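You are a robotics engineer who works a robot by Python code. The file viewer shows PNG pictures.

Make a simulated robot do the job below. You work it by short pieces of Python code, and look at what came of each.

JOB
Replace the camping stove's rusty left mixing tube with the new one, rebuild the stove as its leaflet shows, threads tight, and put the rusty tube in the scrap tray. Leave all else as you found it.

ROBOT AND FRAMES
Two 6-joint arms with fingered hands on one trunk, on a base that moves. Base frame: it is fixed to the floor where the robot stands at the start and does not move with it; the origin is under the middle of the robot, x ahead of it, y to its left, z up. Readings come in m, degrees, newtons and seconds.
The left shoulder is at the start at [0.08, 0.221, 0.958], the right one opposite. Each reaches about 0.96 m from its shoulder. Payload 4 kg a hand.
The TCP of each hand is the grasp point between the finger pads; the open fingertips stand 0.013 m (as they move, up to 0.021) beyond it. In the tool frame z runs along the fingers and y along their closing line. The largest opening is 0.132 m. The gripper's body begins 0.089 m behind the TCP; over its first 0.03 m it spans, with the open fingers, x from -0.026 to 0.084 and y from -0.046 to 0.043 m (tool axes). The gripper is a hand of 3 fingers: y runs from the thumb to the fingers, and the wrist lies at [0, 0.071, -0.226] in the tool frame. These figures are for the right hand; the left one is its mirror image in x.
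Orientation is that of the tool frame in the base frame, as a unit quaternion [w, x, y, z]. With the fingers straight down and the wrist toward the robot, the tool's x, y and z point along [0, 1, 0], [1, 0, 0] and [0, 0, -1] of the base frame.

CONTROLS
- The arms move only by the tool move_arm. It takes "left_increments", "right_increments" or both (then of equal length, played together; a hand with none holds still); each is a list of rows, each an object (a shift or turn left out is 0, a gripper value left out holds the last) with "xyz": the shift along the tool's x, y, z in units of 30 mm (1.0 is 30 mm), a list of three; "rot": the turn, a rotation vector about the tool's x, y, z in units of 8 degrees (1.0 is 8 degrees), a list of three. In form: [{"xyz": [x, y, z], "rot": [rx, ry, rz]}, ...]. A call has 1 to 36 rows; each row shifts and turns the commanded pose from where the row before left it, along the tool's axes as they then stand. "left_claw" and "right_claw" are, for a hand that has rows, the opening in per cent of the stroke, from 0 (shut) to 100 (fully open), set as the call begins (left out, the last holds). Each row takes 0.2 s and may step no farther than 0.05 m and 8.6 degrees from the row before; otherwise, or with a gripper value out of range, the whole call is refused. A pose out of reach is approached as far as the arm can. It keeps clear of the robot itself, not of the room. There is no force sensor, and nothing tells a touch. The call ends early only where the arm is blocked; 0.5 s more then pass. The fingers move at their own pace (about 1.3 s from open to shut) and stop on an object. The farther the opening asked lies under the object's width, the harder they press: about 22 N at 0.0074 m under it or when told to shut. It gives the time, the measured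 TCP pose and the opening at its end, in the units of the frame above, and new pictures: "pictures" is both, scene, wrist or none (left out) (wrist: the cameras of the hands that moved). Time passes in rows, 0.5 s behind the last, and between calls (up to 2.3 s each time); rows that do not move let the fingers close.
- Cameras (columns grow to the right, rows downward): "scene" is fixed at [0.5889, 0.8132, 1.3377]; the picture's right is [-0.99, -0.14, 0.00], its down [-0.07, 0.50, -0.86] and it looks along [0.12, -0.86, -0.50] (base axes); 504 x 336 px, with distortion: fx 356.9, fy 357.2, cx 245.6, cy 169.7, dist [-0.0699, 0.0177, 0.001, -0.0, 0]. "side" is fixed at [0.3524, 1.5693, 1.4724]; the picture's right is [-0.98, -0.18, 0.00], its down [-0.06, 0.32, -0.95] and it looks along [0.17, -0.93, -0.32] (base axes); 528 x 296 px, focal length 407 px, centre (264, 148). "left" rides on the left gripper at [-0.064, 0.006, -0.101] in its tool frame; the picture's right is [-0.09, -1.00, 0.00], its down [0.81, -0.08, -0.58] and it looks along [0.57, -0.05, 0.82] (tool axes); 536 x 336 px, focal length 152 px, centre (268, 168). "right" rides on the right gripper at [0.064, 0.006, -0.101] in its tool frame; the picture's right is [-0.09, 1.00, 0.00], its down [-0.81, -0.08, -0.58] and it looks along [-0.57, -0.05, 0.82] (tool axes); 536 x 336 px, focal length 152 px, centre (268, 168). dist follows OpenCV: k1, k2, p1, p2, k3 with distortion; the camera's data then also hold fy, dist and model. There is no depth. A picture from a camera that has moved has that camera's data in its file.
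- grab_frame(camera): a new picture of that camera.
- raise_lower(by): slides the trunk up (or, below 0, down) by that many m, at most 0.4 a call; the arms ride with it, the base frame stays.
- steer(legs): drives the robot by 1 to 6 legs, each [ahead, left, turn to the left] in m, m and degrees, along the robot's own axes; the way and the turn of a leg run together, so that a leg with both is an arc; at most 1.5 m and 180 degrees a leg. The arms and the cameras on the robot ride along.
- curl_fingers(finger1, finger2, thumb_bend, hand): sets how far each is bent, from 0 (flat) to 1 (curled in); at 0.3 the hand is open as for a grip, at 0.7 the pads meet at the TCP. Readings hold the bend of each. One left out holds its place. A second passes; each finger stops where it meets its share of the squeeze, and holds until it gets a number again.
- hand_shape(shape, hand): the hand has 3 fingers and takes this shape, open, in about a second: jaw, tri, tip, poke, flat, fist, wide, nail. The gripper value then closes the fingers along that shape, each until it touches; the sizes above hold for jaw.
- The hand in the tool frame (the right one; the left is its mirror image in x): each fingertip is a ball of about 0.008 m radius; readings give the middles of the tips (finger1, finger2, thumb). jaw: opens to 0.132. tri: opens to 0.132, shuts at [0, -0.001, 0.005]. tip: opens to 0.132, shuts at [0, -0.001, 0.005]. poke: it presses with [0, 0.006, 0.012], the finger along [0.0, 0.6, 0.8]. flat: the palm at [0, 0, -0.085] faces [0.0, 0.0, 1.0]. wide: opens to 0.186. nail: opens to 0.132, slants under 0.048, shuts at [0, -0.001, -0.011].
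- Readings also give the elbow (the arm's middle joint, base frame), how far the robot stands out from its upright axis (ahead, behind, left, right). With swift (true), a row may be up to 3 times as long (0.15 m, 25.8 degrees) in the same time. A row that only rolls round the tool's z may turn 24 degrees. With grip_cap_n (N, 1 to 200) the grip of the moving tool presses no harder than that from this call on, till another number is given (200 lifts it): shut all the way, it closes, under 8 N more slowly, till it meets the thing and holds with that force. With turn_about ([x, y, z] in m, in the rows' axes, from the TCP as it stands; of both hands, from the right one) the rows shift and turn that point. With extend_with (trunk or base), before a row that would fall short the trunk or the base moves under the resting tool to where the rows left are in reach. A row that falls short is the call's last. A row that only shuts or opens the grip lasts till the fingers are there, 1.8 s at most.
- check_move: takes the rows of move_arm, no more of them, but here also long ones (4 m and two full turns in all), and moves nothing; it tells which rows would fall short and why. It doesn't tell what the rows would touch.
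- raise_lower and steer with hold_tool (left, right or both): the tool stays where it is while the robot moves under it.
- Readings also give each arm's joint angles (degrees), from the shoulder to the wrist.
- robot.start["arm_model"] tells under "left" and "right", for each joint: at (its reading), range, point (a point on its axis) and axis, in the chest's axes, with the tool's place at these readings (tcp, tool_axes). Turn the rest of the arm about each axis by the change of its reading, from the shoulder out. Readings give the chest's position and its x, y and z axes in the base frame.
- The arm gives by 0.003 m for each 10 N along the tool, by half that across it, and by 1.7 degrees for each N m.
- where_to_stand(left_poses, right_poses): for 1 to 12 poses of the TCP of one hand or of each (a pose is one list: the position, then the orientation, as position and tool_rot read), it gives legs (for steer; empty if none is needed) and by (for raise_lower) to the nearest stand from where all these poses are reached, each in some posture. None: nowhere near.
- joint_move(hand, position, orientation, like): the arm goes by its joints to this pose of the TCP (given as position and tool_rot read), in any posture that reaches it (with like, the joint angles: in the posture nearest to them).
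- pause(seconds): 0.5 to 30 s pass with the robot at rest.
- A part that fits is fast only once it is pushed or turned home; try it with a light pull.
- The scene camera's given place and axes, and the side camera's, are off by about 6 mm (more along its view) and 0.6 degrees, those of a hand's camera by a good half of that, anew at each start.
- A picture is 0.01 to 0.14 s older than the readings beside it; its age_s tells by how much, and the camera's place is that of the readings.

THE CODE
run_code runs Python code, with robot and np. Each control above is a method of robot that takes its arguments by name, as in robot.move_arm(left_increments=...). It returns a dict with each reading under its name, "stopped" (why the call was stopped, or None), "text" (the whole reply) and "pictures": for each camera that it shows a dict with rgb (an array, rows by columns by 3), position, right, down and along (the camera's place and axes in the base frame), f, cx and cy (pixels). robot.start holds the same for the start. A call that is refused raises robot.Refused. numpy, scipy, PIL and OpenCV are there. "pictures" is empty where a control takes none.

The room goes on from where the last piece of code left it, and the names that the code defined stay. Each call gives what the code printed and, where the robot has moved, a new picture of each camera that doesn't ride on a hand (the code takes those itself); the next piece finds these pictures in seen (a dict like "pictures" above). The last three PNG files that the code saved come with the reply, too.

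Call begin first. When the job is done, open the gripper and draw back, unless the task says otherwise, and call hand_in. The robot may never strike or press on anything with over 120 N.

Request:
begin()

```text
The code runs in /workdir/runs/start0.
time_s: 0.0
left_position: [0.7283, 0.2219, 0.369]
left_tool_rot: [0.175, 0.686, 0.684, 0.175]
left_opening: 0.1322
left_shape: jaw
left_bend: [0.3, 0.3, 0.3]
left_fingertips: [[-0.0124, 0.0738, 0.0048], [0.0112, 0.0733, 0.0056], [0.0004, -0.075, 0.0034]]
left_joint angles: [0.0, 39.5, 0.0, 41.7, 0.0, -92.4, -0.1]
left_elbow: [0.3491, 0.2211, 0.693]
right_position: [0.2261, -0.3477, 1.0027]
right_tool_rot: [-0.001, 0.707, 0.707, -0.001]
right_opening: 0.1318
right_shape: jaw
right_bend: [0.3, 0.3, 0.3]
right_fingertips: [[0.0121, 0.0737, 0.0045], [-0.0121, 0.0742, 0.0049], [0.0003, -0.0745, 0.0042]]
right_joint angles: [30.6, 76.7, 0.0, 131.1, 21.2, 114.9, -15.1]
right_elbow: [0.3997, -0.4128, 0.9091]
trunk travel left (down, up): [-0.21, 0.63]
robot x, y, heading: [-0.0029, -0.0012, -0.0]
stands out: [0.807, 0.29, 0.292, 0.487]
chest position: [0.0034, -0.0011, 0.9585]
chest axes: [[1.0, 0.0, -0.0032], [0.0, 1.0, 0.0007], [0.0032, -0.0007, 1.0]]
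at 0 s; pictures: scene, side
```

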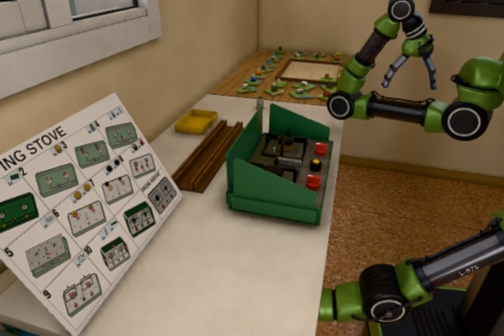

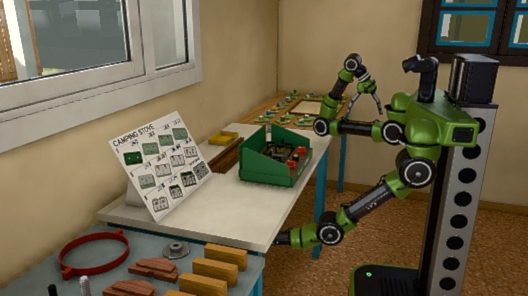

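```python
from PIL import Image
import json
print(robot.start.keys())
for k,v in robot.start.items():
    if k not in('pictures','text'): print(k,v)
def save(p,name,scale=3,crop=None):
    im=Image.fromarray(p['rgb'] if isinstance(p,dict) else p)
    if crop: im=im.crop(crop)
    im=im.resize((int(im.width*scale),int(im.height*scale)),Image.LANCZOS)
    im.save(name)
P=robot.start['pictures']
for k,v in P.items(): print(k,{a:b for a,b in v.items() if a!='rgb'})
save(P['scene'],'a.png',3)
save(P['side'],'b.png',3)
```

```text
dict_keys(['stopped', 'text', 'time_s', 'left_position', 'left_tool_rot', 'left_opening', 'left_shape', 'left_bend', 'left_fingertips', 'left_joint angles', 'left_elbow', 'right_position', 'right_tool_rot', 'right_opening', 'right_shape', 'right_bend', 'right_fingertips', 'right_joint angles', 'right_elbow', 'trunk travel left (down, up)', 'robot x, y, heading', 'stands out', 'chest position', 'chest axes', 'pictures', 'arm_model'])
stopped None
time_s 0.0
left_position [0.7283, 0.2219, 0.369]
left_tool_rot [0.175, 0.686, 0.684, 0.175]
left_opening 0.1322
left_shape jaw
left_bend [0.3, 0.3, 0.3]
left_fingertips [[-0.0124, 0.0738, 0.0048], [0.0112, 0.0733, 0.0056], [0.0004, -0.075, 0.0034]]
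left_joint angles [0.0, 39.5, 0.0, 41.7, 0.0, -92.4, -0.1]
left_elbow [0.3491, 0.2211, 0.693]
right_position [0.2261, -0.3477, 1.0027]
right_tool_rot [-0.001, 0.707, 0.707, -0.001]
right_opening 0.1318
right_shape jaw
right_bend [0.3, 0.3, 0.3]
right_fingertips [[0.0121, 0.0737, 0.0045], [-0.0121, 0.0742, 0.0049], [0.0003, -0.0745, 0.0042]]
right_joint angles [30.6, 76.7, 0.0, 131.1, 21.2, 114.9, -15.1]
right_elbow [0.3997, -0.4128, 0.9091]
trunk travel left (down, up) [-0.21, 0.63]
robot x, y, heading [-0.0029, -0.0012, -0.0]
stands out [0.807, 0.29, 0.292, 0.487]
chest position [0.0034, -0.0011, 0.9585]
chest axes [[1.0, 0.0, -0.0032], [0.0, 1.0, 0.0007], [0.0032, -0.0007, 1.0]]
arm_model {'left': {'at': [0.0, 39.54, 0.0, 41.67, -0.01, -92.44, -0.05], 'range': [[-107.0, 107.0], [-66.0, 124.0], [0.0, 0.0], [2.0, 147.0], [-164.0, 164.0], [-115.0, 115.0], [-172.0, 172.0]], 'point': [[0.0766, 0.2216, 0.1038], [0.077, 0.2215, 0.0002], [0.1489, 0.2214, -0.0863], [0.3458, 0.2213, -0.264], [0.4483, 0.2212, -0.3179], [0.6783, 0.2212, -0.3527], [0.6649, 0.2212, -0.4214]], 'axis': [[-0.0032, 0.0007, 1.0], [-0.0001, -1.0, 0.0007], [0.0, 0.0, 0.0], [-0.0001, -1.0, 0.0007], [-0.9887, 0.0002, 0.1497], [-0.0001, -1.0, 0.0004], [0.1916, 0.0004, 0.9815]], 'slides': [False, False, False, False, False, False, False], 'tcp': [0.7256, 0.221, -0.5843], 'tool_axes': [[0.001, 1.0, -0.0006], [0.875, -0.0006, 0.4841], [0.4841, -0.0011, -0.875]]}, 'right': {'at': [30.59, 76.68, 0.0, 131.05, 21.15, 114.92, -15.1], 'range': [[-107.0, 107.0], [-66.0, 124.0], [0.0, 0.0], [2.0, 147.0], [-164.0, 164.0], [-115.0, 115.0], [-172.0, 172.0]], 'point': [[0.0766, -0.2201, 0.1041], [0.077, -0.2202, 0.0005], [0.1713, -0.2759, -0.025], [0.3988, -0.4104, -0.0478], [0.3835, -0.4015, 0.0667], [0.2896, -0.3462, 0.2722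], [0.2449, -0.3463, 0.2184]], 'axis': [[0.0032, -0.0007, -1.0], [-0.509, -0.8608, -0.001], [0.0, 0.0, 0.0], [-0.509, -0.8608, -0.001], [-0.4034, 0.2375, 0.8837], [-0.2002, -0.9652, 0.168], [-0.6397, -0.0011, -0.7686]], 'slides': [False, False, False, False, False, False, False], 'tcp': [0.2198, -0.3465, 0.0463], 'tool_axes': [[0.0001, 1.0, -0.0014], [1.0, -0.0001, 0.004], [0.004, -0.0014, -1.0]]}}
scene {'position': array([0.5889, 0.8132, 1.3377]), 'right': array([-0.9902, -0.1398,  0.    ]), 'down': array([-0.0703,  0.4977, -0.8645]), 'along': array([ 0.1208, -0.856 , -0.5026]), 'f': 356.9, 'cx': 245.6, 'cy': 169.7, 'fy': 357.2, 'dist': array([-0.0699,  0.0177,  0.001 , -0.    ,  0.    ]), 'model': 'radial', 'age_s': 0.092}
right {'position': array([ 0.2319, -0.2834,  1.1032]), 'right': array([ 0.9957, -0.0933, -0.0017]), 'down': array([-0.0752, -0.8142,  0.5756]), 'along': array([-0.0552, -0.573 , -0.8177]), 'f': 152.2, 'cx': 268.0, 'cy': 168.0, 'age_s': 0.04}
left {'position': array([0.685 , 0.1568, 0.4598]), 'right': array([-0.8744, -0.091 , -0.4768]), 'down': array([-0.3411,  0.8141,  0.4699]), 'along': array([ 0.3454,  0.5734, -0.7429]), 'f': 152.2, 'cx': 268.0, 'cy': 168.0, 'age_s': 0.033}
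side {'position': array([0.3524, 1.5693, 1.4724]), 'right': array([-0.9833, -0.182 ,  0.    ]), 'down': array([-0.0589,  0.3184, -0.9461]), 'along': array([ 0.1721, -0.9303, -0.3238]), 'f': 406.6, 'cx': 264.0, 'cy': 148.0, 'age_s': 0.081}
at 0 s; pictures: a.png, b.png
```

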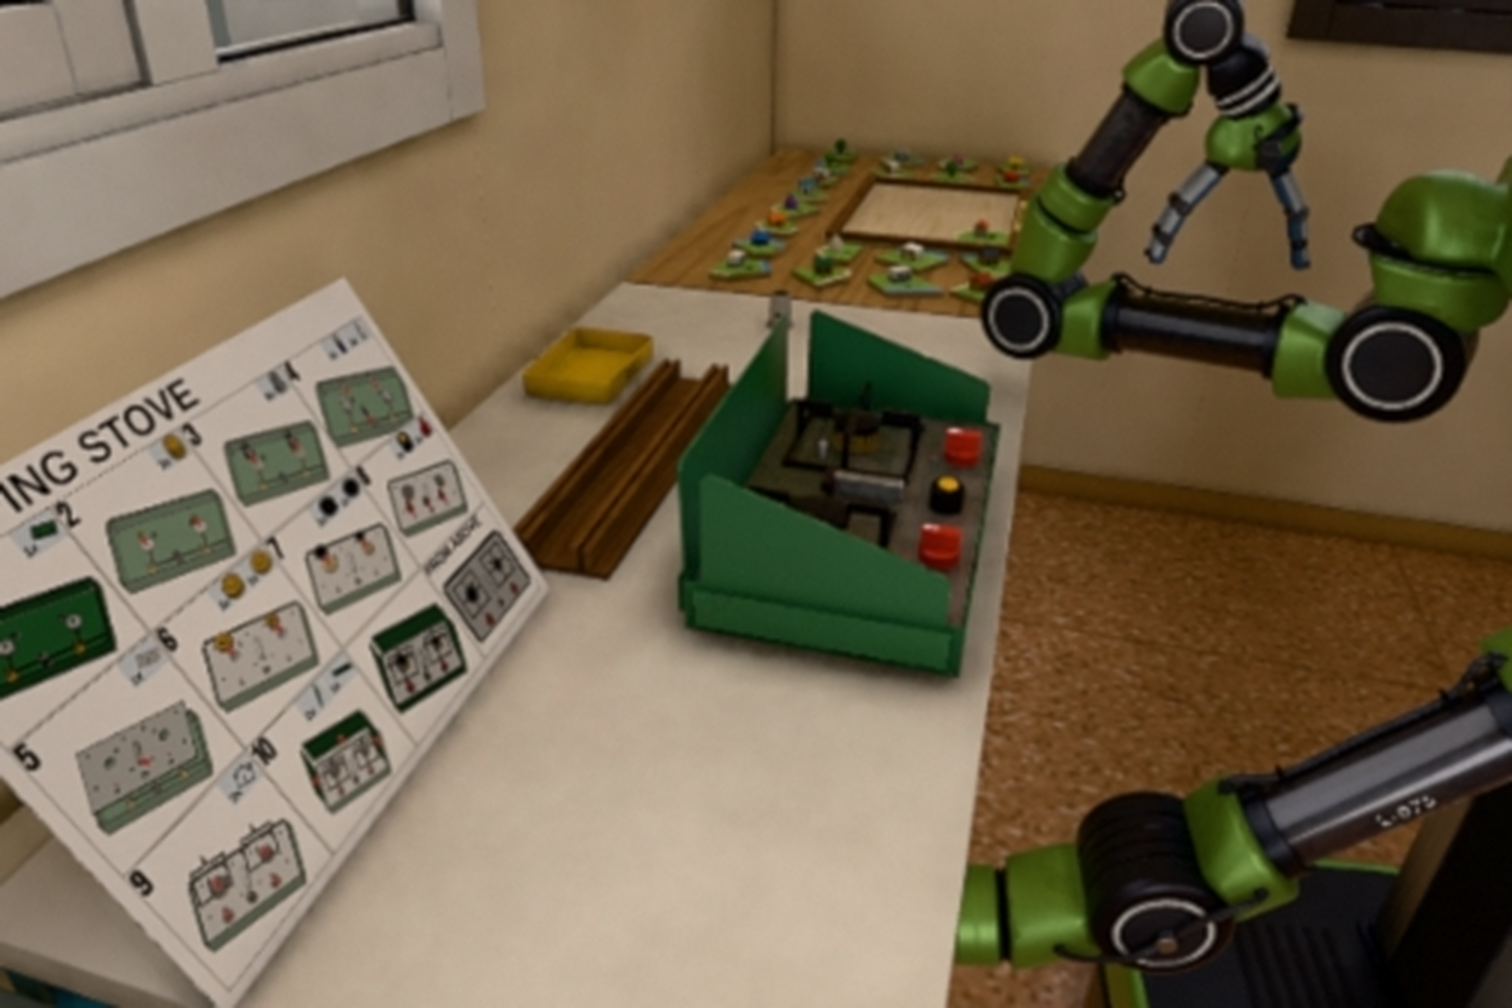

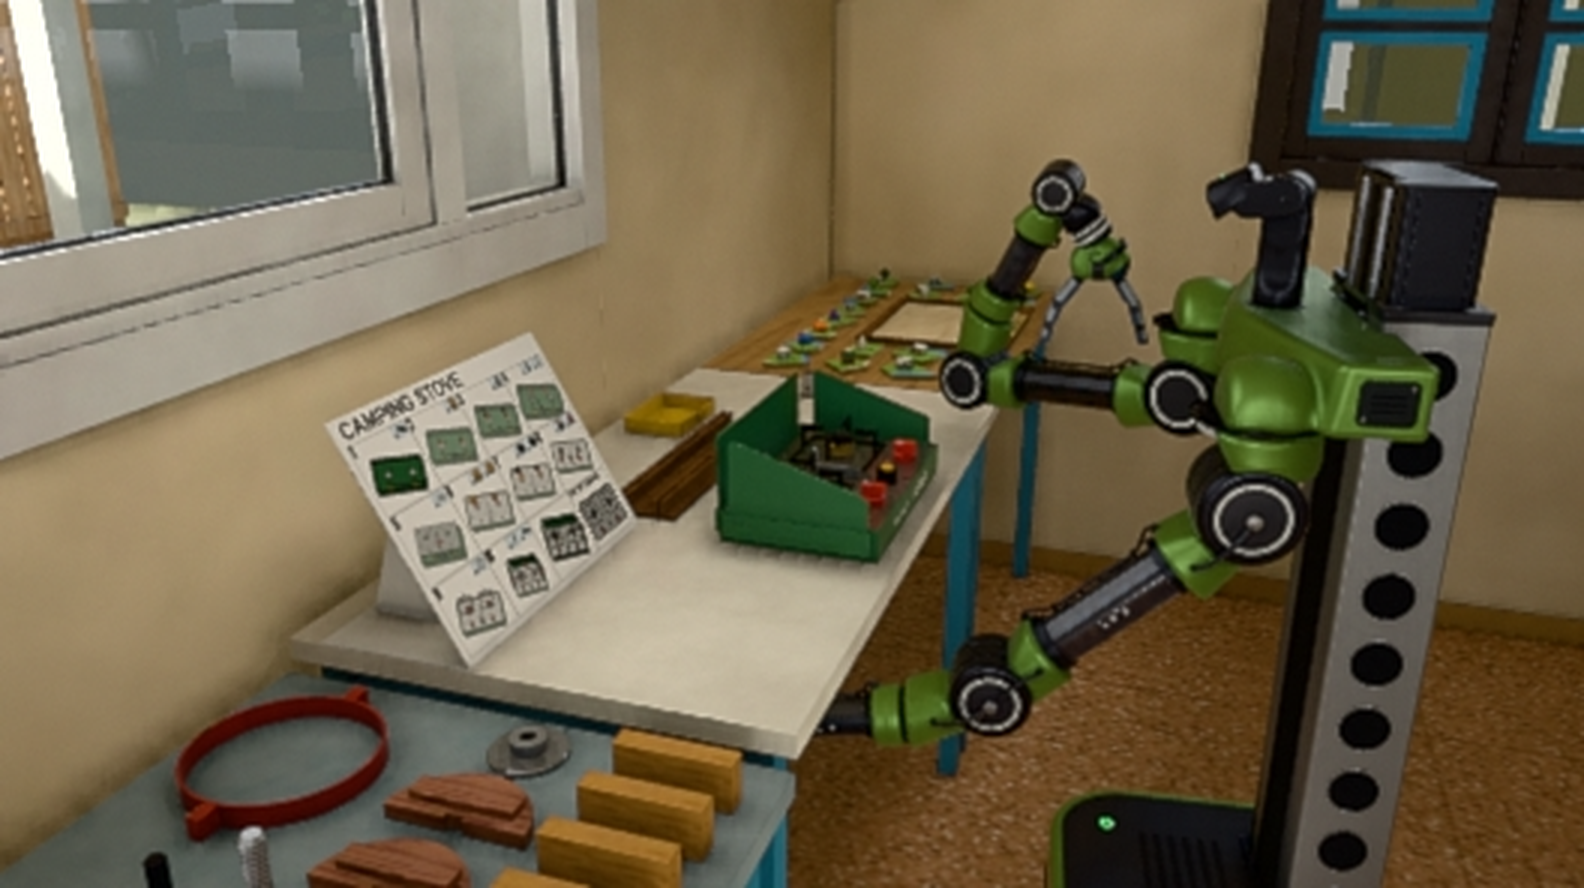

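```python
import cv2
from scipy.spatial.transform import Rotation as Rot
np.set_printoptions(precision=4,suppress=True,linewidth=160)
def ray(p,u,v):
    fx=p['f'];fy=p.get('fy',fx)
    if 'dist' in p:
        K=np.array([[fx,0,p['cx']],[0,fy,p['cy']],[0,0,1]])
        x,y=cv2.undistortPoints(np.array([[[u,v]]],float),K,np.array(p['dist'],float))[0,0]
    else:
        x=(u-p['cx'])/fx;y=(v-p['cy'])/fy
    d=x*np.array(p['right'])+y*np.array(p['down'])+np.array(p['along'])
    return np.array(p['position']),d/np.linalg.norm(d)
def proj(p,X):
    X=np.atleast_2d(np.array(X,float))-np.array(p['position'])
    z=X@np.array(p['along']);x=X@np.array(p['right'])/z;y=X@np.array(p['down'])/z
    fx=p['f'];fy=p.get('fy',fx)
    if 'dist' in p:
        k1,k2,p1,p2,k3=p['dist'];r2=x*x+y*y;s=1+k1*r2+k2*r2**2+k3*r2**3
        x,y=x*s+2*p1*x*y+p2*(r2+2*x*x),y*s+p1*(r2+2*y*y)+2*p2*x*y
    return np.stack([fx*x+p['cx'],fy*y+p['cy']],-1)
def onz(p,u,v,z):
    o,d=ray(p,u,v);return o+d*(z-o[2])/d[2]
def tri(obs):
    A=np.zeros((3,3));b=np.zeros(3);rs=[]
    for p,u,v in obs:
        o,d=ray(p,u,v);M=np.eye(3)-np.outer(d,d);A+=M;b+=M@o;rs.append((o,M))
    X=np.linalg.solve(A,b)
    return X,[round(float(np.linalg.norm(M@(X-o))),4) for o,M in rs]
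S0=P['scene'];D0=P['side']
pts={'leaf TR':((344,279),(530,334)),'leaf BR':((549,590),(637,521)),'leaf BL':((228,1006),(470,667)),'stove FL bottom':((958,677),(876,562)),'stove BL bottom':((686,627),(722,540)),
'rshield top':((816,311),(816,372)),'lknob':((940,535),(874,487)),'rknob':((962,436),(904,444)),'ign':((947,484),(887,466)),'tray corner':((525,377),(626,415)),'table far R back':((622,283),(697,369)),'lshield top':((703,475),(730,443))}
for k,(a,b) in pts.items():
    print(k,tri([(S0,a[0]/3,a[1]/3),(D0,b[0]/3,b[1]/3)]))
save(P['left'],'a.png',2);save(P['right'],'b.png',2)
```

```text
leaf TR (array([0.9532, 0.151 , 1.1071]), [0.0029, 0.0029])
leaf BR (array([0.8321, 0.1333, 0.8516]), [0.0046, 0.0046])
leaf BL (array([0.8969, 0.5117, 0.8363]), [0.0045, 0.0045])
stove FL bottom (array([0.5084, 0.1671, 0.8304]), [0.0052, 0.0052])
stove BL bottom (array([0.7171, 0.1408, 0.8346]), [0.0072, 0.0072])
rshield top (array([ 0.6558, -0.2714,  0.9526]), [0.0024, 0.0024])
lknob (array([0.5251, 0.0599, 0.8893]), [0.0057, 0.0057])
rknob (array([ 0.5014, -0.1243,  0.8896]), [0.0044, 0.0044])
ign (array([ 0.5171, -0.0322,  0.8867]), [0.0052, 0.0052])
tray corner (array([ 0.9449, -0.1738,  0.8982]), [0.0057, 0.0057])
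table far R back (array([ 0.9834, -0.7499,  0.8122]), [0.0057, 0.0057])
lshield top (array([0.7056, 0.127 , 0.9645]), [0.0056, 0.0056])
at 0 s; pictures: a.png, b.png
```

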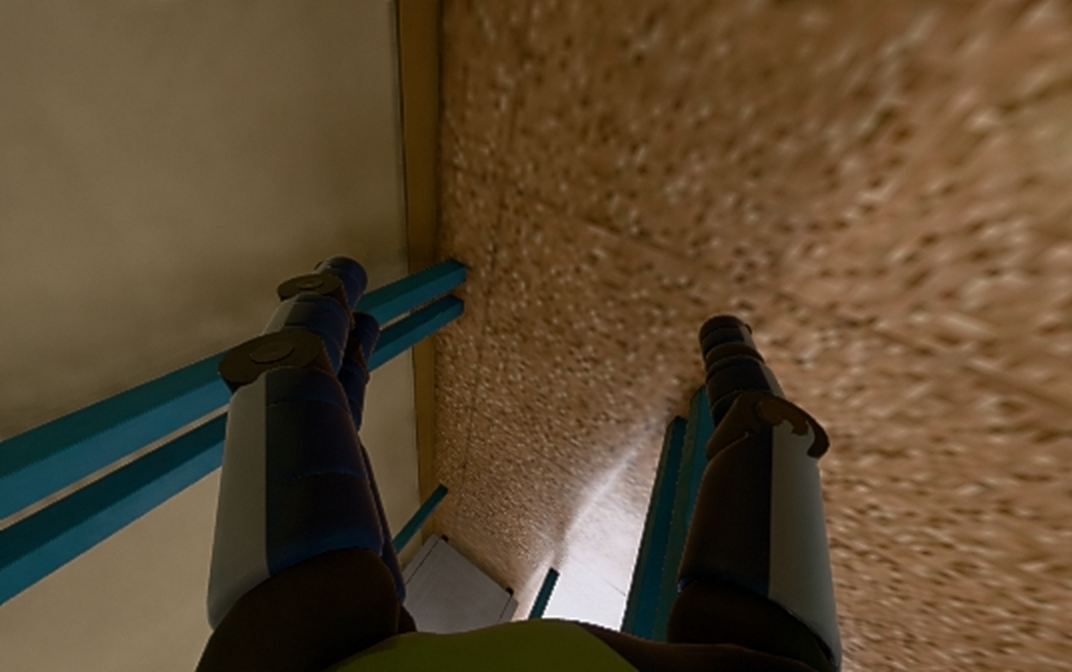

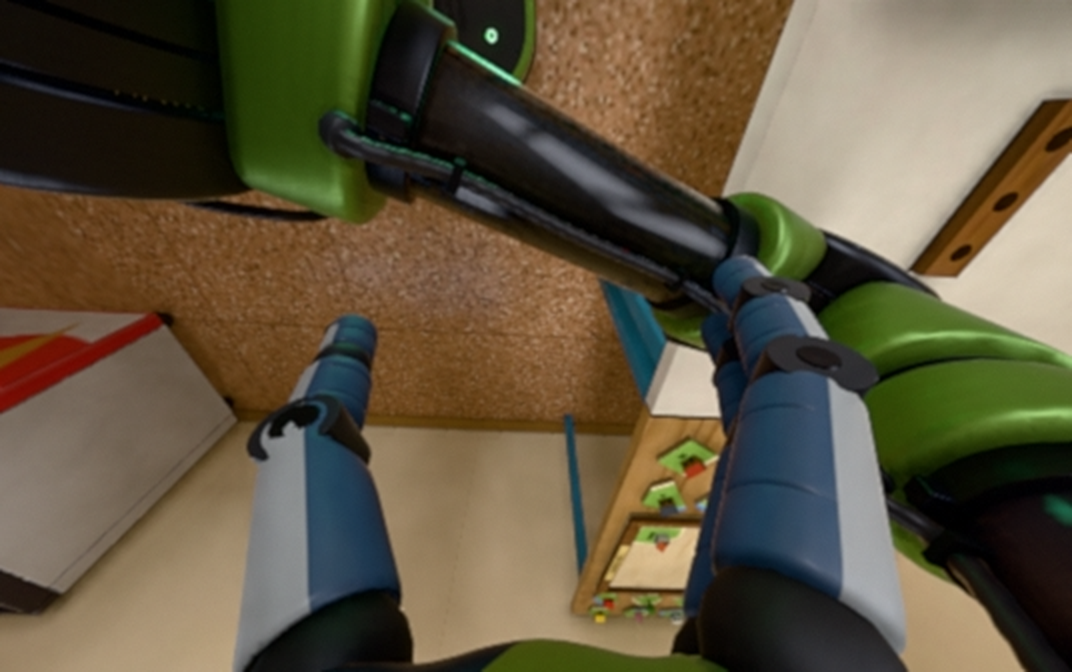

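```python
AM=robot.start['arm_model']
def fk(hand,q,chest=None,full=False):
    m=AM[hand];T=np.eye(4);pts=[]
    for i in range(7):
        a=np.array(m['axis'][i],float);p=np.array(m['point'][i],float)
        pts.append(T[:3,:3]@p+T[:3,3])
        if np.linalg.norm(a)<.5: continue
        R=Rot.from_rotvec(a/np.linalg.norm(a)*np.radians(q[i]-m['at'][i])).as_matrix()
        Ti=np.eye(4);Ti[:3,:3]=R;Ti[:3,3]=p-R@p;T=T@Ti
    p=T[:3,:3]@np.array(m['tcp'])+T[:3,3];R=T[:3,:3]@np.array(m['tool_axes']).T
    if chest is not None:
        c,A=chest;p=c+A@p;R=A@R;pts=[c+A@x for x in pts]
    return (p,R,np.array(pts)) if full else (p,R)
last=robot.start
def chest(r=None):
    r=r or last
    return np.array(r['chest position']),np.array(r['chest axes']).T
def q2R(q): return Rot.from_quat([q[1],q[2],q[3],q[0]]).as_matrix()
def R2q(R):
    x,y,z,w=Rot.from_matrix(R).as_quat();return [float(w),float(x),float(y),float(z)]
for h in('left','right'):
    print(fk(h,last[h+'_joint angles'],chest(),True))
for uv in [(947,1005),(990,700),(1035,360)]: print('edge',onz(S0,uv[0]/3,uv[1]/3,0.825))
for uv in [(797,735),(997,405),(292,636)]: print('edge',onz(D0,uv[0]/3,uv[1]/3,0.825))
for uv in [(232,415),(165,320)]: print('box',onz(P['right'],uv[0]/2,uv[1]/2,0))
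for uv in [(515,595),(440,538),(465,268),(462,305),(700,392),(680,420)]: print('L',onz(P['left'],uv[0]/2,uv[1]/2,0))
for uv in [(725,195),(800,0),(665,343),(915,275),(957,278),(1045,100)]: print('R',onz(P['right'],uv[0]/2,uv[1]/2,0.825))
```

```text
(array([0.7271, 0.2202, 0.3718]), array([[ 0.0018,  0.8763,  0.4818],
       [ 1.    , -0.0015, -0.0012],
       [-0.0002,  0.4818, -0.8763]]), array([[0.0803, 0.2204, 1.0622],
       [0.0804, 0.2204, 0.9586],
       [0.152 , 0.2204, 0.8718],
       [0.3482, 0.2204, 0.6934],
       [0.4505, 0.2203, 0.6391],
       [0.6804, 0.2203, 0.6035],
       [0.6668, 0.2204, 0.5349]]))
(array([ 0.2231, -0.3477,  1.0038]), array([[-0.0004,  1.    ,  0.0013],
       [ 1.    ,  0.0004, -0.0016],
       [-0.0016,  0.0013, -1.    ]]), array([[ 0.0803, -0.2213,  1.0622],
       [ 0.0804, -0.2213,  0.9586],
       [ 0.1746, -0.277 ,  0.9328],
       [ 0.402 , -0.4115,  0.9093],
       [ 0.387 , -0.4026,  1.0238],
       [ 0.2935, -0.3473,  1.2295],
       [ 0.2487, -0.3475,  1.1758]]))
edge [0.527  0.4466 0.825 ]
edge [0.4896 0.1892 0.825 ]
edge [ 0.3912 -0.4841  0.825 ]
edge [0.5339 0.5619 0.825 ]
edge [ 0.3717 -0.5723  0.825 ]
edge [1.1274 0.466  0.825 ]
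box [-1.5374 -1.4272  0.    ]
box [-1.4176 -0.8266  0.    ]
L [0.8562 2.0428 0.    ]
L [1.3317 2.028  0.    ]
L [1.0754 0.4144 0.    ]
L [1.0888 0.5061 0.    ]
L [0.5901 0.4962 0.    ]
L [0.596  0.5707 0.    ]
R [ 0.3851 -0.3484  0.825 ]
R [ 0.4024 -0.2366  0.825 ]
R [ 0.358  -0.5015  0.825 ]
R [ 0.5888 -0.4399  0.825 ]
R [ 0.6317 -0.447   0.825 ]
R [ 0.5982 -0.3049  0.825 ]
at 0 s; pictures: none, as the robot has not moved
```

```python
def upd(r):
    global last
    last=r
    if r.get('stopped'): print('STOPPED:',r['stopped'])
    return r
def st(r=None):
    r=r or last
    for k in ['time_s','left_position','left_tool_rot','left_opening','left_joint angles','left_elbow','right_position','right_tool_rot','right_opening','right_joint angles','right_elbow','robot x, y, heading','chest position']:
        print(k,r.get(k))
r=upd(robot.steer(legs=[[-0.4,0,0]]));print(r['text'])
```

```text
time_s: 2.9
left_position: [0.3274, 0.2208, 0.3699]
left_tool_rot: [0.174, 0.686, 0.684, 0.175]
left_opening: 0.1322
left_shape: jaw
left_bend: [0.3, 0.3, 0.3]
left_fingertips: [[-0.0124, 0.0738, 0.0048], [0.0112, 0.0733, 0.0056], [0.0004, -0.075, 0.0034]]
left_joint angles: [0.0, 39.6, 0.0, 41.6, -0.1, -92.4, 0.0]
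left_elbow: [-0.0552, 0.221, 0.6936]
right_position: [-0.1752, -0.348, 1.0036]
right_tool_rot: [-0.001, 0.707, 0.707, -0.001]
right_opening: 0.1318
right_shape: jaw
right_bend: [0.3, 0.3, 0.3]
right_fingertips: [[0.0121, 0.0737, 0.0045], [-0.0121, 0.0742, 0.0049], [0.0003, -0.0745, 0.0042]]
right_joint angles: [30.6, 76.8, 0.0, 131.0, 21.1, 114.8, -15.1]
right_elbow: [0.0006, -0.4114, 0.9086]
trunk travel left (down, up): [-0.21, 0.63]
robot x, y, heading: [-0.3976, 0.0015, -0.3]
stands out: [0.807, 0.29, 0.292, 0.487]
chest position: [-0.398, -0.0019, 0.9582]
chest axes: [[1.0, 0.0, -0.0027], [0.0, 1.0, 0.0007], [0.0027, -0.0007, 1.0]]
at 3 s; pictures: scene, side
```

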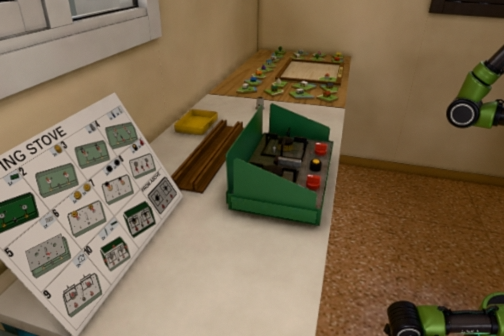

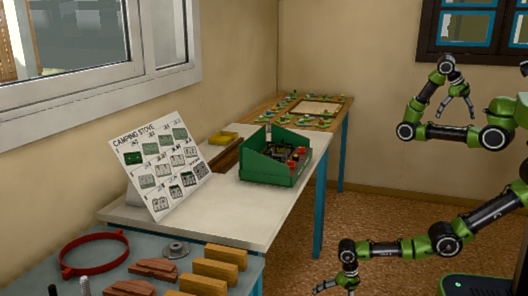

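```python
from scipy.optimize import least_squares
RD=np.array([[0,1,0],[1,0,0],[0,0,-1.]]).T
def Rz(d): return Rot.from_euler('z',d,degrees=True).as_matrix()
def Rx(d): return Rot.from_euler('x',d,degrees=True).as_matrix()
def Ry(d): return Rot.from_euler('y',d,degrees=True).as_matrix()
def down(yaw=0,tilt=0,roll=0): return Rz(yaw)@RD@Rx(tilt)@Ry(roll)
IDX=[0,1,3,4,5,6]
def ik(hand,p,R,q0=None,ch=None):
    ch=ch or chest();q0=np.array(q0 if q0 is not None else last[hand+'_joint angles'],float)
    rg=np.array(AM[hand]['range'])[IDX]
    def f(x):
        q=np.zeros(7);q[IDX]=x;pp,RR=fk(hand,q,ch)
        return np.r_[(pp-p)*10,Rot.from_matrix(RR@R.T).as_rotvec()]
    x0=np.clip(q0[IDX],rg[:,0]+.01,rg[:,1]-.01)
    s=least_squares(f,x0,bounds=(rg[:,0],rg[:,1]),x_scale=50,max_nfev=60)
    q=np.zeros(7);q[IDX]=s.x
    return q,float(np.linalg.norm(s.fun))
def pose(hand,r=None):
    r=r or last
    return np.array(r[hand+'_position']),q2R(r[hand+'_tool_rot'])
for cz in (1.2,1.35,1.5):
  ch=(np.array([0,0,cz]),np.eye(3))
  for h,sg in(('left',1),('right',-1)):
    for yaw in(-90,-45,0,45,90):
        q,e=ik(h,np.array([0.6,0.0,0.9]),down(yaw),[0,30,0,60,0,-90,0],ch)
        print(cz,h,yaw,q.round(0),round(e,3),fk(h,q,ch,True)[2][3])
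```

```text
1.2 left -90 [ -33.   34.    0.   95.  -56. -115. -100.] 0.443 [0.281  0.0876 0.913 ]
1.2 left -45 [ -31.   22.    0.  110.  -39. -115.  -50.] 0.944 [0.2297 0.131  0.8677]
1.2 left 0 [ -15.   23.    0.  109.   41. -115.   52.] 0.936 [0.2507 0.1754 0.8689]
1.2 left 45 [ -13.   35.    0.   95.   56. -115.  101.] 0.431 [0.3159 0.1681 0.9136]
1.2 left 90 [ -16.   38.    0.   93.   42. -112.  129.] 0.0 [0.3285 0.149  0.929 ]
1.2 right -90 [ -16.   38.    0.   93.   42. -112.  129.] 0.0 [ 0.3284 -0.1487  0.9289]
1.2 right -45 [ -12.   34.    0.   95.   56. -115.  101.] 0.432 [ 0.3155 -0.1677  0.9134]
1.2 right 0 [ -15.   22.    0.  110.   41. -115.   52.] 0.937 [ 0.2503 -0.175   0.8688]
1.2 right 45 [ -31.   22.    0.  110.  -39. -115.  -51.] 0.944 [ 0.2295 -0.1307  0.8676]
1.2 right 90 [ -33.   34.    0.   95.  -56. -115. -100.] 0.443 [ 0.2809 -0.0873  0.9127]
1.35 left -90 [ -30.   34.    0.   72.  -41. -115.  -80.] 0.128 [0.2878 0.1024 1.0613]
1.35 left -45 [ -26.   23.    0.   88.  -21. -115.  -35.] 0.602 [0.2416 0.1416 1.0207]
1.35 left 0 [ -20.   23.    0.   88.   22. -115.   37.] 0.596 [0.2502 0.1591 1.0213]
1.35 left 45 [ -16.   34.    0.   72.   41. -115.   80.] 0.116 [0.3099 0.1531 1.0619]
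1.35 left 90 [-16.  28.   0.  83.  38. -96. 116.] 0.0 [0.2801 0.163  1.0382]
1.35 right -90 [-16.  28.   0.  83.  39. -96. 115.] 0.0 [ 0.2799 -0.1625  1.0381]
1.35 right -45 [ -16.   34.    0.   72.   41. -115.   80.] 0.118 [ 0.3095 -0.1527  1.0616]
1.35 right 0 [ -20.   23.    0.   88.   22. -115.   37.] 0.596 [ 0.2498 -0.1587  1.0212]
1.35 right 45 [ -26.   23.    0.   88.  -21. -115.  -35.] 0.602 [ 0.2413 -0.1412  1.0206]
1.35 right 90 [ -29.   34.    0.   73.  -41. -115.  -80.] 0.128 [ 0.2875 -0.1021  1.061 ]
1.5 left -90 [-29.  41.   0.  35. -34. -97. -59.] 0.0 [0.3178 0.087  1.2433]
1.5 left -45 [ -25.   53.    0.   12.  -13. -100.  -18.] 0.062 [0.3694 0.0831 1.3069]
1.5 left 0 [ -21.   53.    0.   12.   13. -100.   19.] 0.061 [0.38   0.1082 1.3068]
1.5 left 45 [-17.  41.   0.  36.  35. -97.  60.] 0.0 [0.3396 0.1429 1.2415]
1.5 left 90 [-16.  27.   0.  59.  39. -77. 100.] 0.0 [0.2741 0.1647 1.184 ]
1.5 right -90 [-16.  27.   0.  59.  39. -77. 100.] 0.0 [ 0.2739 -0.1642  1.184 ]
1.5 right -45 [-17.  41.   0.  36.  35. -97.  60.] 0.0 [ 0.3392 -0.1424  1.2411]
1.5 right 0 [ -20.   53.    0.   12.   13. -100.   19.] 0.059 [ 0.3802 -0.1075  1.3069]
1.5 right 45 [ -25.   53.    0.   12.  -13. -100.  -18.] 0.06 [ 0.3696 -0.0824  1.307 ]
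1.5 right 90 [-29.  41.   0.  35. -34. -97. -59.] 0.0 [ 0.3171 -0.0868  1.2424]
at 3 s; pictures: none, as the robot has not moved
```

```python
def ikall(hand,p,R,ch=None):
    out=[]
    for q0 in ([0,30,0,60,0,-70,90],[0,30,0,60,0,-70,-90],[0,30,0,60,120,70,0],[0,30,0,60,-120,70,0],[0,30,0,60,50,-70,160],[0,30,0,60,-50,-70,-160]):
        q,e=ik(hand,p,R,q0,ch)
        if e<2e-3 and not any(np.abs(q-o).max()<2 for o in out): out.append(q)
    return out
for cz in (1.25,1.4):
  ch=(np.array([0,0,cz]),np.eye(3))
  for yaw in range(-180,180,30):
    print(cz,yaw,[q.round(0).tolist() for q in ikall('right',np.array([0.6,-0.05,0.9]),down(yaw),ch)])
```

```text
1.25 -180 [[-21.0, 26.0, 0.0, 105.0, -13.0, -93.0, -164.0]]
1.25 -150 [[-16.0, 26.0, 0.0, 105.0, 9.0, -92.0, 170.0]]
1.25 -120 [[-13.0, 28.0, 0.0, 101.0, 29.0, -99.0, 145.0], [-13.0, 28.0, 0.0, 101.0, -151.0, 99.0, -35.0]]
1.25 -90 [[-11.0, 32.0, 0.0, 94.0, 43.0, -111.0, 122.0], [-11.0, 32.0, 0.0, 94.0, -137.0, 111.0, -58.0]]
1.25 -60 []
1.25 -30 []
1.25 0 []
1.25 30 []
1.25 60 []
1.25 90 []
1.25 120 [[-25.0, 33.0, 0.0, 92.0, -44.0, -114.0, -117.0], [-25.0, 33.0, 0.0, 92.0, 136.0, 114.0, 63.0]]
1.25 150 [[-24.0, 29.0, 0.0, 100.0, -32.0, -101.0, -140.0], [-24.0, 29.0, 0.0, 100.0, 148.0, 101.0, 40.0]]
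1.4 -180 [[-21.0, 17.0, 0.0, 91.0, -14.0, -71.0, -159.0]]
1.4 -150 [[-16.0, 17.0, 0.0, 92.0, 9.0, -70.0, 166.0]]
1.4 -120 [[-13.0, 19.0, 0.0, 88.0, 29.0, -79.0, 134.0], [-13.0, 19.0, 0.0, 88.0, -151.0, 79.0, -46.0]]
1.4 -90 [[-11.0, 25.0, 0.0, 80.0, 39.0, -94.0, 108.0], [-11.0, 25.0, 0.0, 80.0, -141.0, 94.0, -72.0]]
1.4 -60 [[-11.0, 31.0, 0.0, 70.0, 41.0, -110.0, 82.0], [-11.0, 31.0, 0.0, 70.0, -139.0, 110.0, -98.0]]
1.4 -30 []
1.4 0 []
1.4 30 []
1.4 60 []
1.4 90 [[-25.0, 32.0, 0.0, 68.0, 141.0, 113.0, 103.0], [-25.0, 32.0, 0.0, 68.0, -39.0, -113.0, -77.0]]
1.4 120 [[-25.0, 26.0, 0.0, 78.0, 140.0, 98.0, 78.0], [-25.0, 26.0, 0.0, 78.0, -40.0, -98.0, -102.0]]
1.4 150 [[-24.0, 20.0, 0.0, 86.0, -32.0, -82.0, -129.0], [-24.0, 20.0, 0.0, 86.0, 148.0, 82.0, 51.0]]
at 3 s; pictures: none, as the robot has not moved
```

```python
r=upd(robot.raise_lower(by=0.4));st()
for h,sg in(('left',1),('right',-1)):
    print(h,[q.round(0).tolist() for q in ikall(h,np.array([0.1,0.35*sg,1.12]),down(130*sg))])
```

```text
time_s 8.2
left_position [0.3264, 0.2207, 0.7681]
left_tool_rot [0.173, 0.686, 0.685, 0.174]
left_opening 0.1322
left_joint angles [0.0, 39.1, 0.0, 42.7, -0.1, -93.1, 0.0]
left_elbow [-0.0547, 0.2221, 1.0881]
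right_position [-0.1741, -0.3483, 1.4028]
right_tool_rot [-0.001, 0.707, 0.707, -0.002]
right_opening 0.1318
right_joint angles [30.7, 77.0, 0.0, 130.8, 21.2, 114.8, -15.2]
right_elbow [0.0025, -0.4142, 1.3094]
robot x, y, heading [-0.3977, 0.0015, -0.3]
chest position [-0.3961, -0.0003, 1.356]
left []
right []
at 8 s; pictures: scene, side
```

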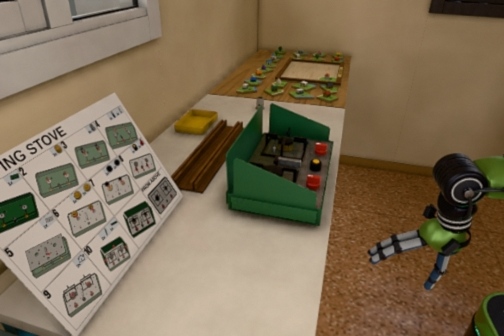

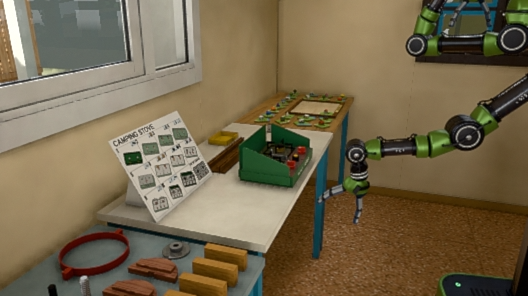

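```python
ch=(np.array([0,0,1.5]),np.eye(3))
for yaw in (-90,-130,-165):
  print('yaw',yaw)
  for z in (1.3,1.2,1.1,1.0,0.9,0.83):
    s=''
    for x in (0.3,0.4,0.5,0.6,0.7,0.8,0.9):
        q,e=ik('right',np.array([x,-0.22,z]),down(yaw),[0,30,0,60,30,-70,120],ch)
        s+=('%4d/%4d/%4d '%(q[3],q[5],q[6])) if e<2e-3 else '      --       '
    print(z,s)
```

```text
yaw -90
1.3       --             --             --             --             --             --             --       
1.2       --             --             --             --             --             --             --       
1.1       --             --             --             --         63/-107/  96       --             --       
1.0       --             --        102/-112/  97   80/-106/  94   48/ -95/  86       --             --       
0.9  116/-104/  78  104/-102/  84   87/ -99/  85   64/ -93/  83       --             --             --       
0.83  103/ -95/  71   91/ -93/  77   74/ -90/  78   45/ -82/  73       --             --             --       
yaw -130
1.3       --             --             --             --         84/-108/ 143   50/ -92/ 134       --       
1.2       --             --             --        107/-109/ 143   83/ -99/ 138   49/ -84/ 129       --       
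1.1       --        137/-106/ 137  121/-103/ 137  101/ -97/ 135   77/ -88/ 131   38/ -72/ 122       --       
1.0  137/ -89/ 118  125/ -90/ 126  110/ -89/ 128   91/ -84/ 127   66/ -76/ 123       --             --       
0.9  121/ -76/ 108  110/ -76/ 116   96/ -75/ 119   76/ -71/ 118   45/ -61/ 112       --             --       
0.83  108/ -67/ 101   98/ -67/ 109   83/ -65/ 111   61/ -60/ 110       --             --             --       
yaw -165
1.3       --             --             --        113/-114/ 171   91/-101/ 169   61/ -85/ 166       --       
1.2       --             --        131/-109/ 170  112/-101/ 168   90/ -91/ 167   59/ -76/ 164       --       
1.1       --        141/ -93/ 165  125/ -92/ 166  107/ -87/ 166   84/ -78/ 164   52/ -63/ 161       --       
1.0  140/ -68/ 157  129/ -74/ 161  115/ -75/ 163   97/ -71/ 162   73/ -64/ 161   32/ -46/ 156       --       
0.9  123/ -51/ 152  114/ -57/ 157  100/ -58/ 159   82/ -55/ 159   55/ -47/ 156       --             --       
0.83  110/ -41/ 147  101/ -46/ 153   87/ -47/ 155   68/ -43/ 154   31/ -30/ 148       --             --
at 8 s; pictures: none, as the robot has not moved
```

```python
r=upd(robot.raise_lower(by=0.12))
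def jm(h,p,R,like=None):
    if like is None:
        sols=ikall(h,np.array(p),R)
        sols=[s for s in sols if s[5]<0] or sols
        like=sols[0]
    print('like',np.round(like))
    return upd(robot.joint_move(hand=h,position=[float(x) for x in p],orientation=R2q(R),like=[float(x) for x in like]))
jm('left',[0.2,0.3,1.1],down(130));st()
jm('right',[0.2,-0.3,1.1],down(-130));st()
```

```text
like [  16.   25.    0.  101.   37. -104.  131.]
time_s 14.4
left_position [0.2004, 0.2989, 1.0991]
left_tool_rot [0.002, -0.343, 0.939, 0.001]
left_opening 0.1322
left_joint angles [15.8, 25.0, 0.0, 101.6, 37.1, -103.9, 130.8]
left_elbow [-0.1341, 0.2735, 1.1539]
right_position [-0.1742, -0.3471, 1.5226]
right_tool_rot [-0.001, 0.707, 0.707, -0.002]
right_opening 0.1318
right_joint angles [30.6, 76.8, 0.0, 131.0, 21.1, 114.8, -15.1]
right_elbow [0.0037, -0.4123, 1.4289]
robot x, y, heading [-0.3977, 0.0015, -0.3]
chest position [-0.3958, -0.0007, 1.478]
like [  16.   25.    0.  101.   37. -104.  131.]
time_s 22.1
left_position [0.2002, 0.2993, 1.099]
left_tool_rot [0.001, -0.343, 0.939, 0.001]
left_opening 0.1322
left_joint angles [15.8, 24.9, 0.0, 101.7, 37.1, -103.9, 130.9]
left_elbow [-0.1341, 0.2735, 1.1539]
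right_position [0.2003, -0.2998, 1.1005]
right_tool_rot [-0.001, 0.94, -0.342, 0.0]
right_opening 0.1318
right_joint angles [15.9, 25.0, 0.0, 101.6, 37.4, -104.1, 130.9]
right_elbow [-0.1396, -0.2751, 1.1534]
robot x, y, heading [-0.3977, 0.0015, -0.3]
chest position [-0.3956, -0.0002, 1.478]
at 22 s; pictures: scene, side
```

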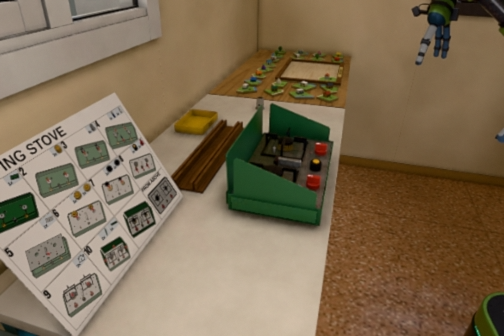

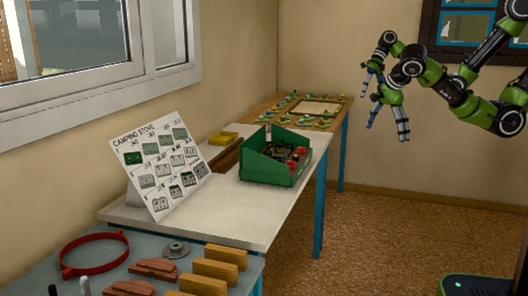

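```python
r=upd(robot.steer(legs=[[0.38,0.03,0],[0,0,-8]]));st()
def grab(c):
    r=robot.grab_frame(camera=c);return r['pictures'][c]
L=grab('left');Rr=grab('right')
save(L,'a.png',2.5);save(Rr,'b.png',2.5)
```

```text
time_s 26.2
left_position [0.6103, 0.2442, 1.1]
left_tool_rot [0.001, -0.278, 0.961, 0.0]
left_opening 0.1322
left_joint angles [15.8, 24.9, 0.0, 101.6, 37.1, -103.9, 130.8]
left_elbow [0.2728, 0.2634, 1.1549]
right_position [0.5286, -0.3498, 1.1004]
right_tool_rot [-0.001, 0.914, -0.406, 0.0]
right_opening 0.1318
right_joint angles [15.9, 25.0, 0.0, 101.6, 37.4, -104.0, 130.9]
right_elbow [0.202, -0.2761, 1.1541]
robot x, y, heading [-0.0258, 0.0323, -8.0]
chest position [-0.0227, 0.0285, 1.4784]
at 26 s; pictures: scene, side, a.png, b.png
```

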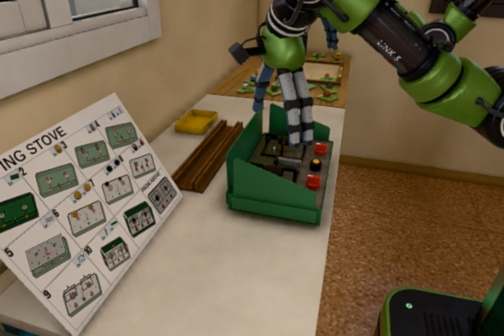

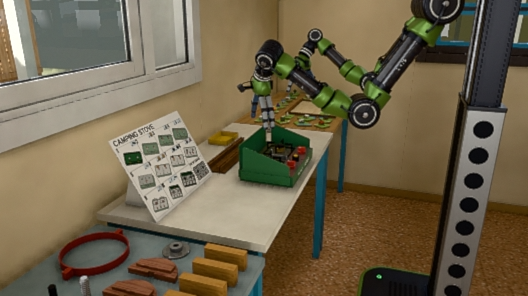

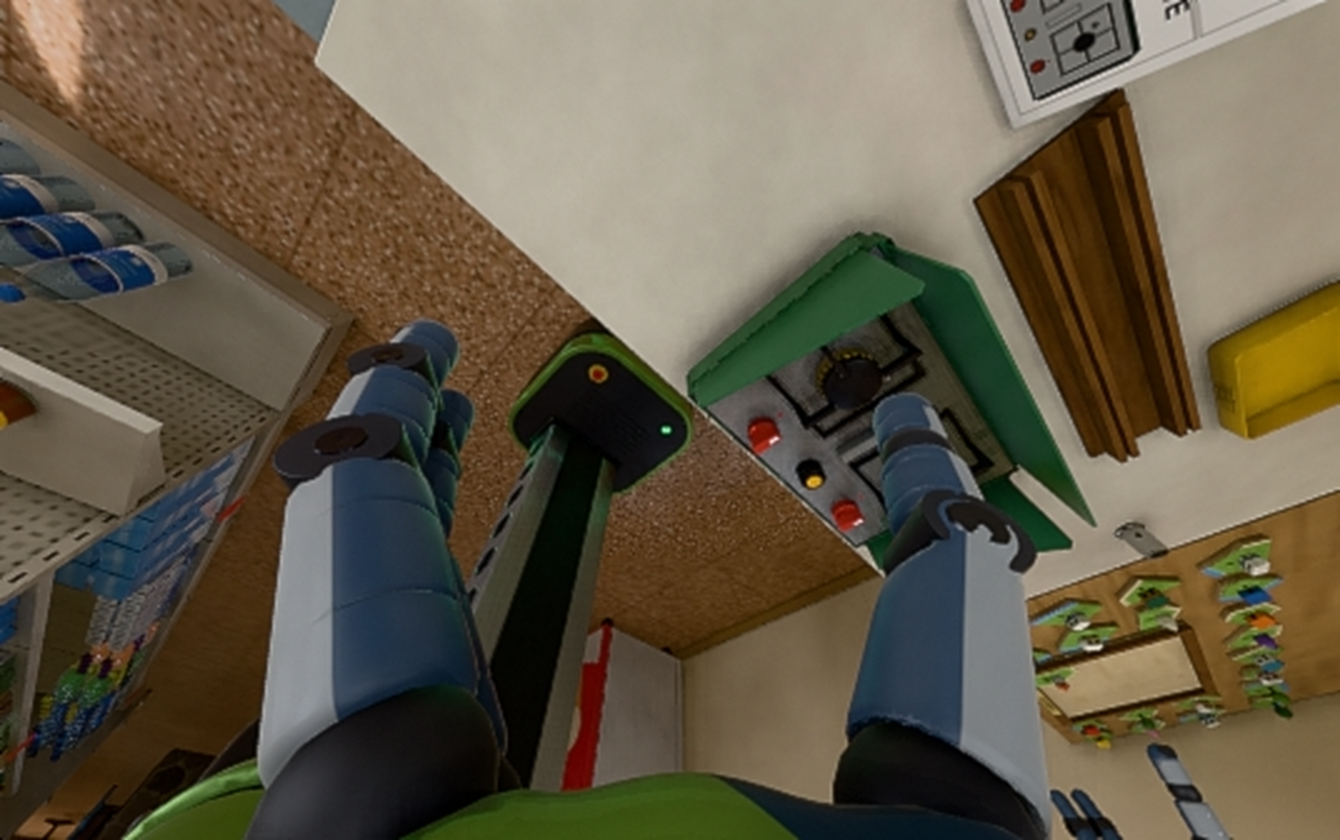

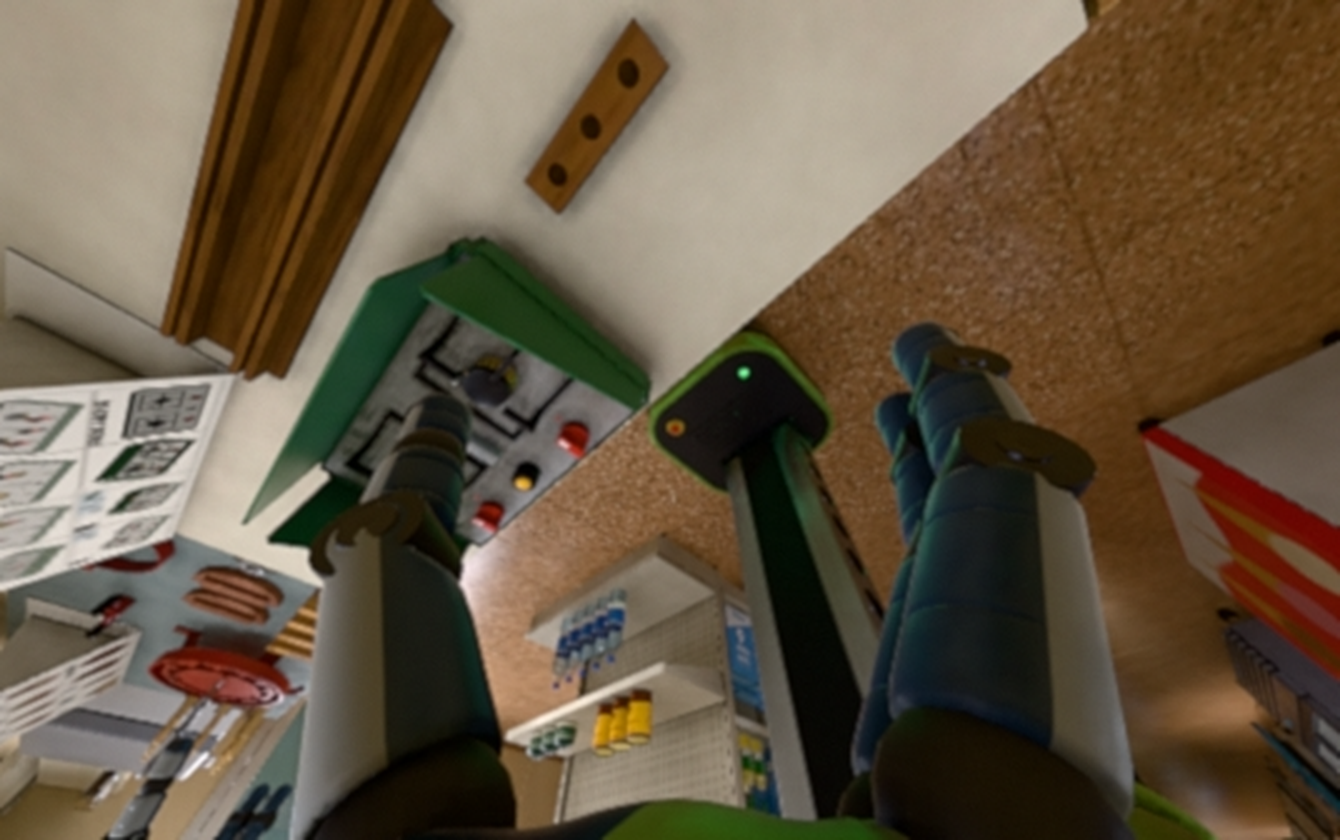

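```python
def mkrows(p0,R0,p1,R1,step=0.03,astep=7.5,n=None):
    rv=Rot.from_matrix(R0.T@R1).as_rotvec();ang=np.degrees(np.linalg.norm(rv));d=np.linalg.norm(p1-p0)
    n=n or max(1,int(np.ceil(max(d/step,ang/astep)-1e-9)))
    rows=[];poses=[];R=R0
    dR=Rot.from_rotvec(rv/n).as_matrix()
    for i in range(n):
        rows.append({'xyz':[float(x) for x in R.T@((p1-p0)/n)/0.03],'rot':[float(x) for x in np.degrees(rv/n)/8]})
        R=R@dR;poses.append((p0+(p1-p0)*(i+1)/n,R))
    return rows,poses
def chk(h,poses,verbose=False):
    q=np.array(last[h+'_joint angles']);ok=True
    for i,(p,R) in enumerate(poses):
        q,e=ik(h,p,R,q)
        if e>3e-3: ok=False;print('  ik fail row',i,q.round(0),round(e,3));break
    if verbose: print('  end q',q.round(0),'elbow',fk(h,q,chest(),True)[2][3])
    return ok
def go(h,p=None,R=None,step=0.03,astep=7.5,claw=None,via=[],check=True,cap=None,pics=None,quiet=False):
    p0,R0=pose(h);rows=[];poses=[]
    for (pp,RR) in list(via)+[(p,R)]:
        pp=p0 if pp is None else np.array(pp,float);RR=R0 if RR is None else RR
        a,b=mkrows(p0,R0,pp,RR,step,astep);rows+=a;poses+=b;p0,R0=pp,RR
    if check and not chk(h,poses): raise RuntimeError('path not reachable')
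    for i in range(0,len(rows),36):
        kw={h+'_increments':rows[i:i+36]}
        if claw is not None: kw[h+'_claw']=float(claw)
        if cap is not None: kw['grip_cap_n']=cap
        r=upd(robot.move_arm(**kw))
        if r['stopped']: break
    pm,Rm=pose(h)
    if not quiet: print(h,'at',pm,'err mm',((pm-p0)*1000).round(1),'rot err',np.degrees(Rot.from_matrix(Rm@R0.T).as_rotvec()).round(1),'open',r[h+'_opening'],'t',r['time_s'])
    return r
def ortho(p,o,u,v,w,h,res=0.0005,interp=cv2.INTER_CUBIC):
    # picture of the plane o + a*u + b*v, a to the right in [0,w], b downward in [0,h]
    A,B=np.meshgrid(np.arange(0,w,res),np.arange(0,h,res))
    X=np.array(o)+A[...,None]*np.array(u)+B[...,None]*np.array(v)
    uv=proj(p,X.reshape(-1,3)).reshape(A.shape+(2,)).astype(np.float32)
    z=(X-np.array(p['position']))@np.array(p['along'])
    uv[z<0.005]=-10
    return cv2.remap(p['rgb'],uv[...,0]-0.5,uv[...,1]-0.5,interp)
nrm=np.array([-0.89,0.15,0.42]);nrm/=np.linalg.norm(nrm)
lc=np.array([0.925,0.31,0.97])
def frame_z(z,yhint):
    z=np.array(z,float);z/=np.linalg.norm(z);y=np.array(yhint,float);y=y-z*(y@z);y/=np.linalg.norm(y)
    return np.stack([np.cross(y,z),y,z],1)
for roll in range(-180,180,30):
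    R=frame_z(-nrm,[0,0,1])@Rz(roll)
    print(roll,R[:,1],[q.round(0).tolist() for q in ikall('left',lc+nrm*0.15,R)])
print(pose('left'))
```

```text
-180 [-0.416   0.0701 -0.9066] [[24.0, 19.0, 0.0, 65.0, 130.0, -33.0, 52.0], [24.0, 19.0, 0.0, 65.0, -50.0, 33.0, -128.0]]
-150 [-0.2772  0.5538 -0.7852] [[27.0, 22.0, 0.0, 62.0, 109.0, -50.0, 46.0], [27.0, 22.0, 0.0, 62.0, -71.0, 50.0, -134.0]]
-120 [-0.0641  0.889  -0.4533] [[29.0, 26.0, 0.0, 60.0, 90.0, -64.0, 35.0], [29.0, 26.0, 0.0, 60.0, -90.0, 64.0, -145.0]]
-90 [0.1662 0.9861 0.    ] [[29.0, 28.0, 0.0, 61.0, 70.0, -74.0, 22.0], [29.0, 28.0, 0.0, 61.0, -110.0, 74.0, -158.0]]
-60 [0.3519 0.8189 0.4533] [[27.0, 30.0, 0.0, 65.0, 50.0, -80.0, 8.0], [27.0, 30.0, 0.0, 65.0, -130.0, 80.0, -172.0]]
-30 [0.4434 0.4323 0.7852] [[24.0, 29.0, 0.0, 69.0, 30.0, -82.0, -7.0]]
0 [ 0.416  -0.0701  0.9066] [[21.0, 27.0, 0.0, 74.0, 10.0, -78.0, -23.0]]
30 [ 0.2772 -0.5538  0.7852] [[18.0, 24.0, 0.0, 77.0, -9.0, -69.0, -37.0]]
60 [ 0.0641 -0.889   0.4533] [[15.0, 21.0, 0.0, 78.0, -27.0, -54.0, -50.0], [15.0, 21.0, 0.0, 78.0, 153.0, 54.0, 130.0]]
90 [-0.1662 -0.9861  0.    ] [[15.0, 18.0, 0.0, 77.0, -46.0, -36.0, -57.0], [15.0, 18.0, 0.0, 77.0, 134.0, 36.0, 123.0]]
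120 [-0.3519 -0.8189 -0.4533] [[16.0, 17.0, 0.0, 74.0, 99.0, 16.0, 133.0], [16.0, 17.0, 0.0, 74.0, -81.0, -16.0, -47.0]]
150 [-0.4434 -0.4323 -0.7852] [[20.0, 17.0, 0.0, 70.0, -9.0, 14.0, -143.0]]
(array([0.6103, 0.2442, 1.1   ]), array([[-0.8456, -0.5339,  0.0019],
       [-0.5339,  0.8456,  0.0006],
       [-0.0019, -0.0006, -1.    ]]))
at 26 s; pictures: none, as the robot has not moved
```

```python
RL=frame_z(-nrm,[0,0,1])@Rz(-90)
go('left',lc+nrm*0.15+np.array([0,0,0.03]),RL)
L1=grab('left');save(L1,'a.png',3)
```

```text
left at [0.7896 0.3328 1.0638] err mm [-1.3  0.2  0.5] rot err [-0.  -0.1  0.2] open 0.1322 t 29.7
at 30 s; pictures: scene, side, a.png
```

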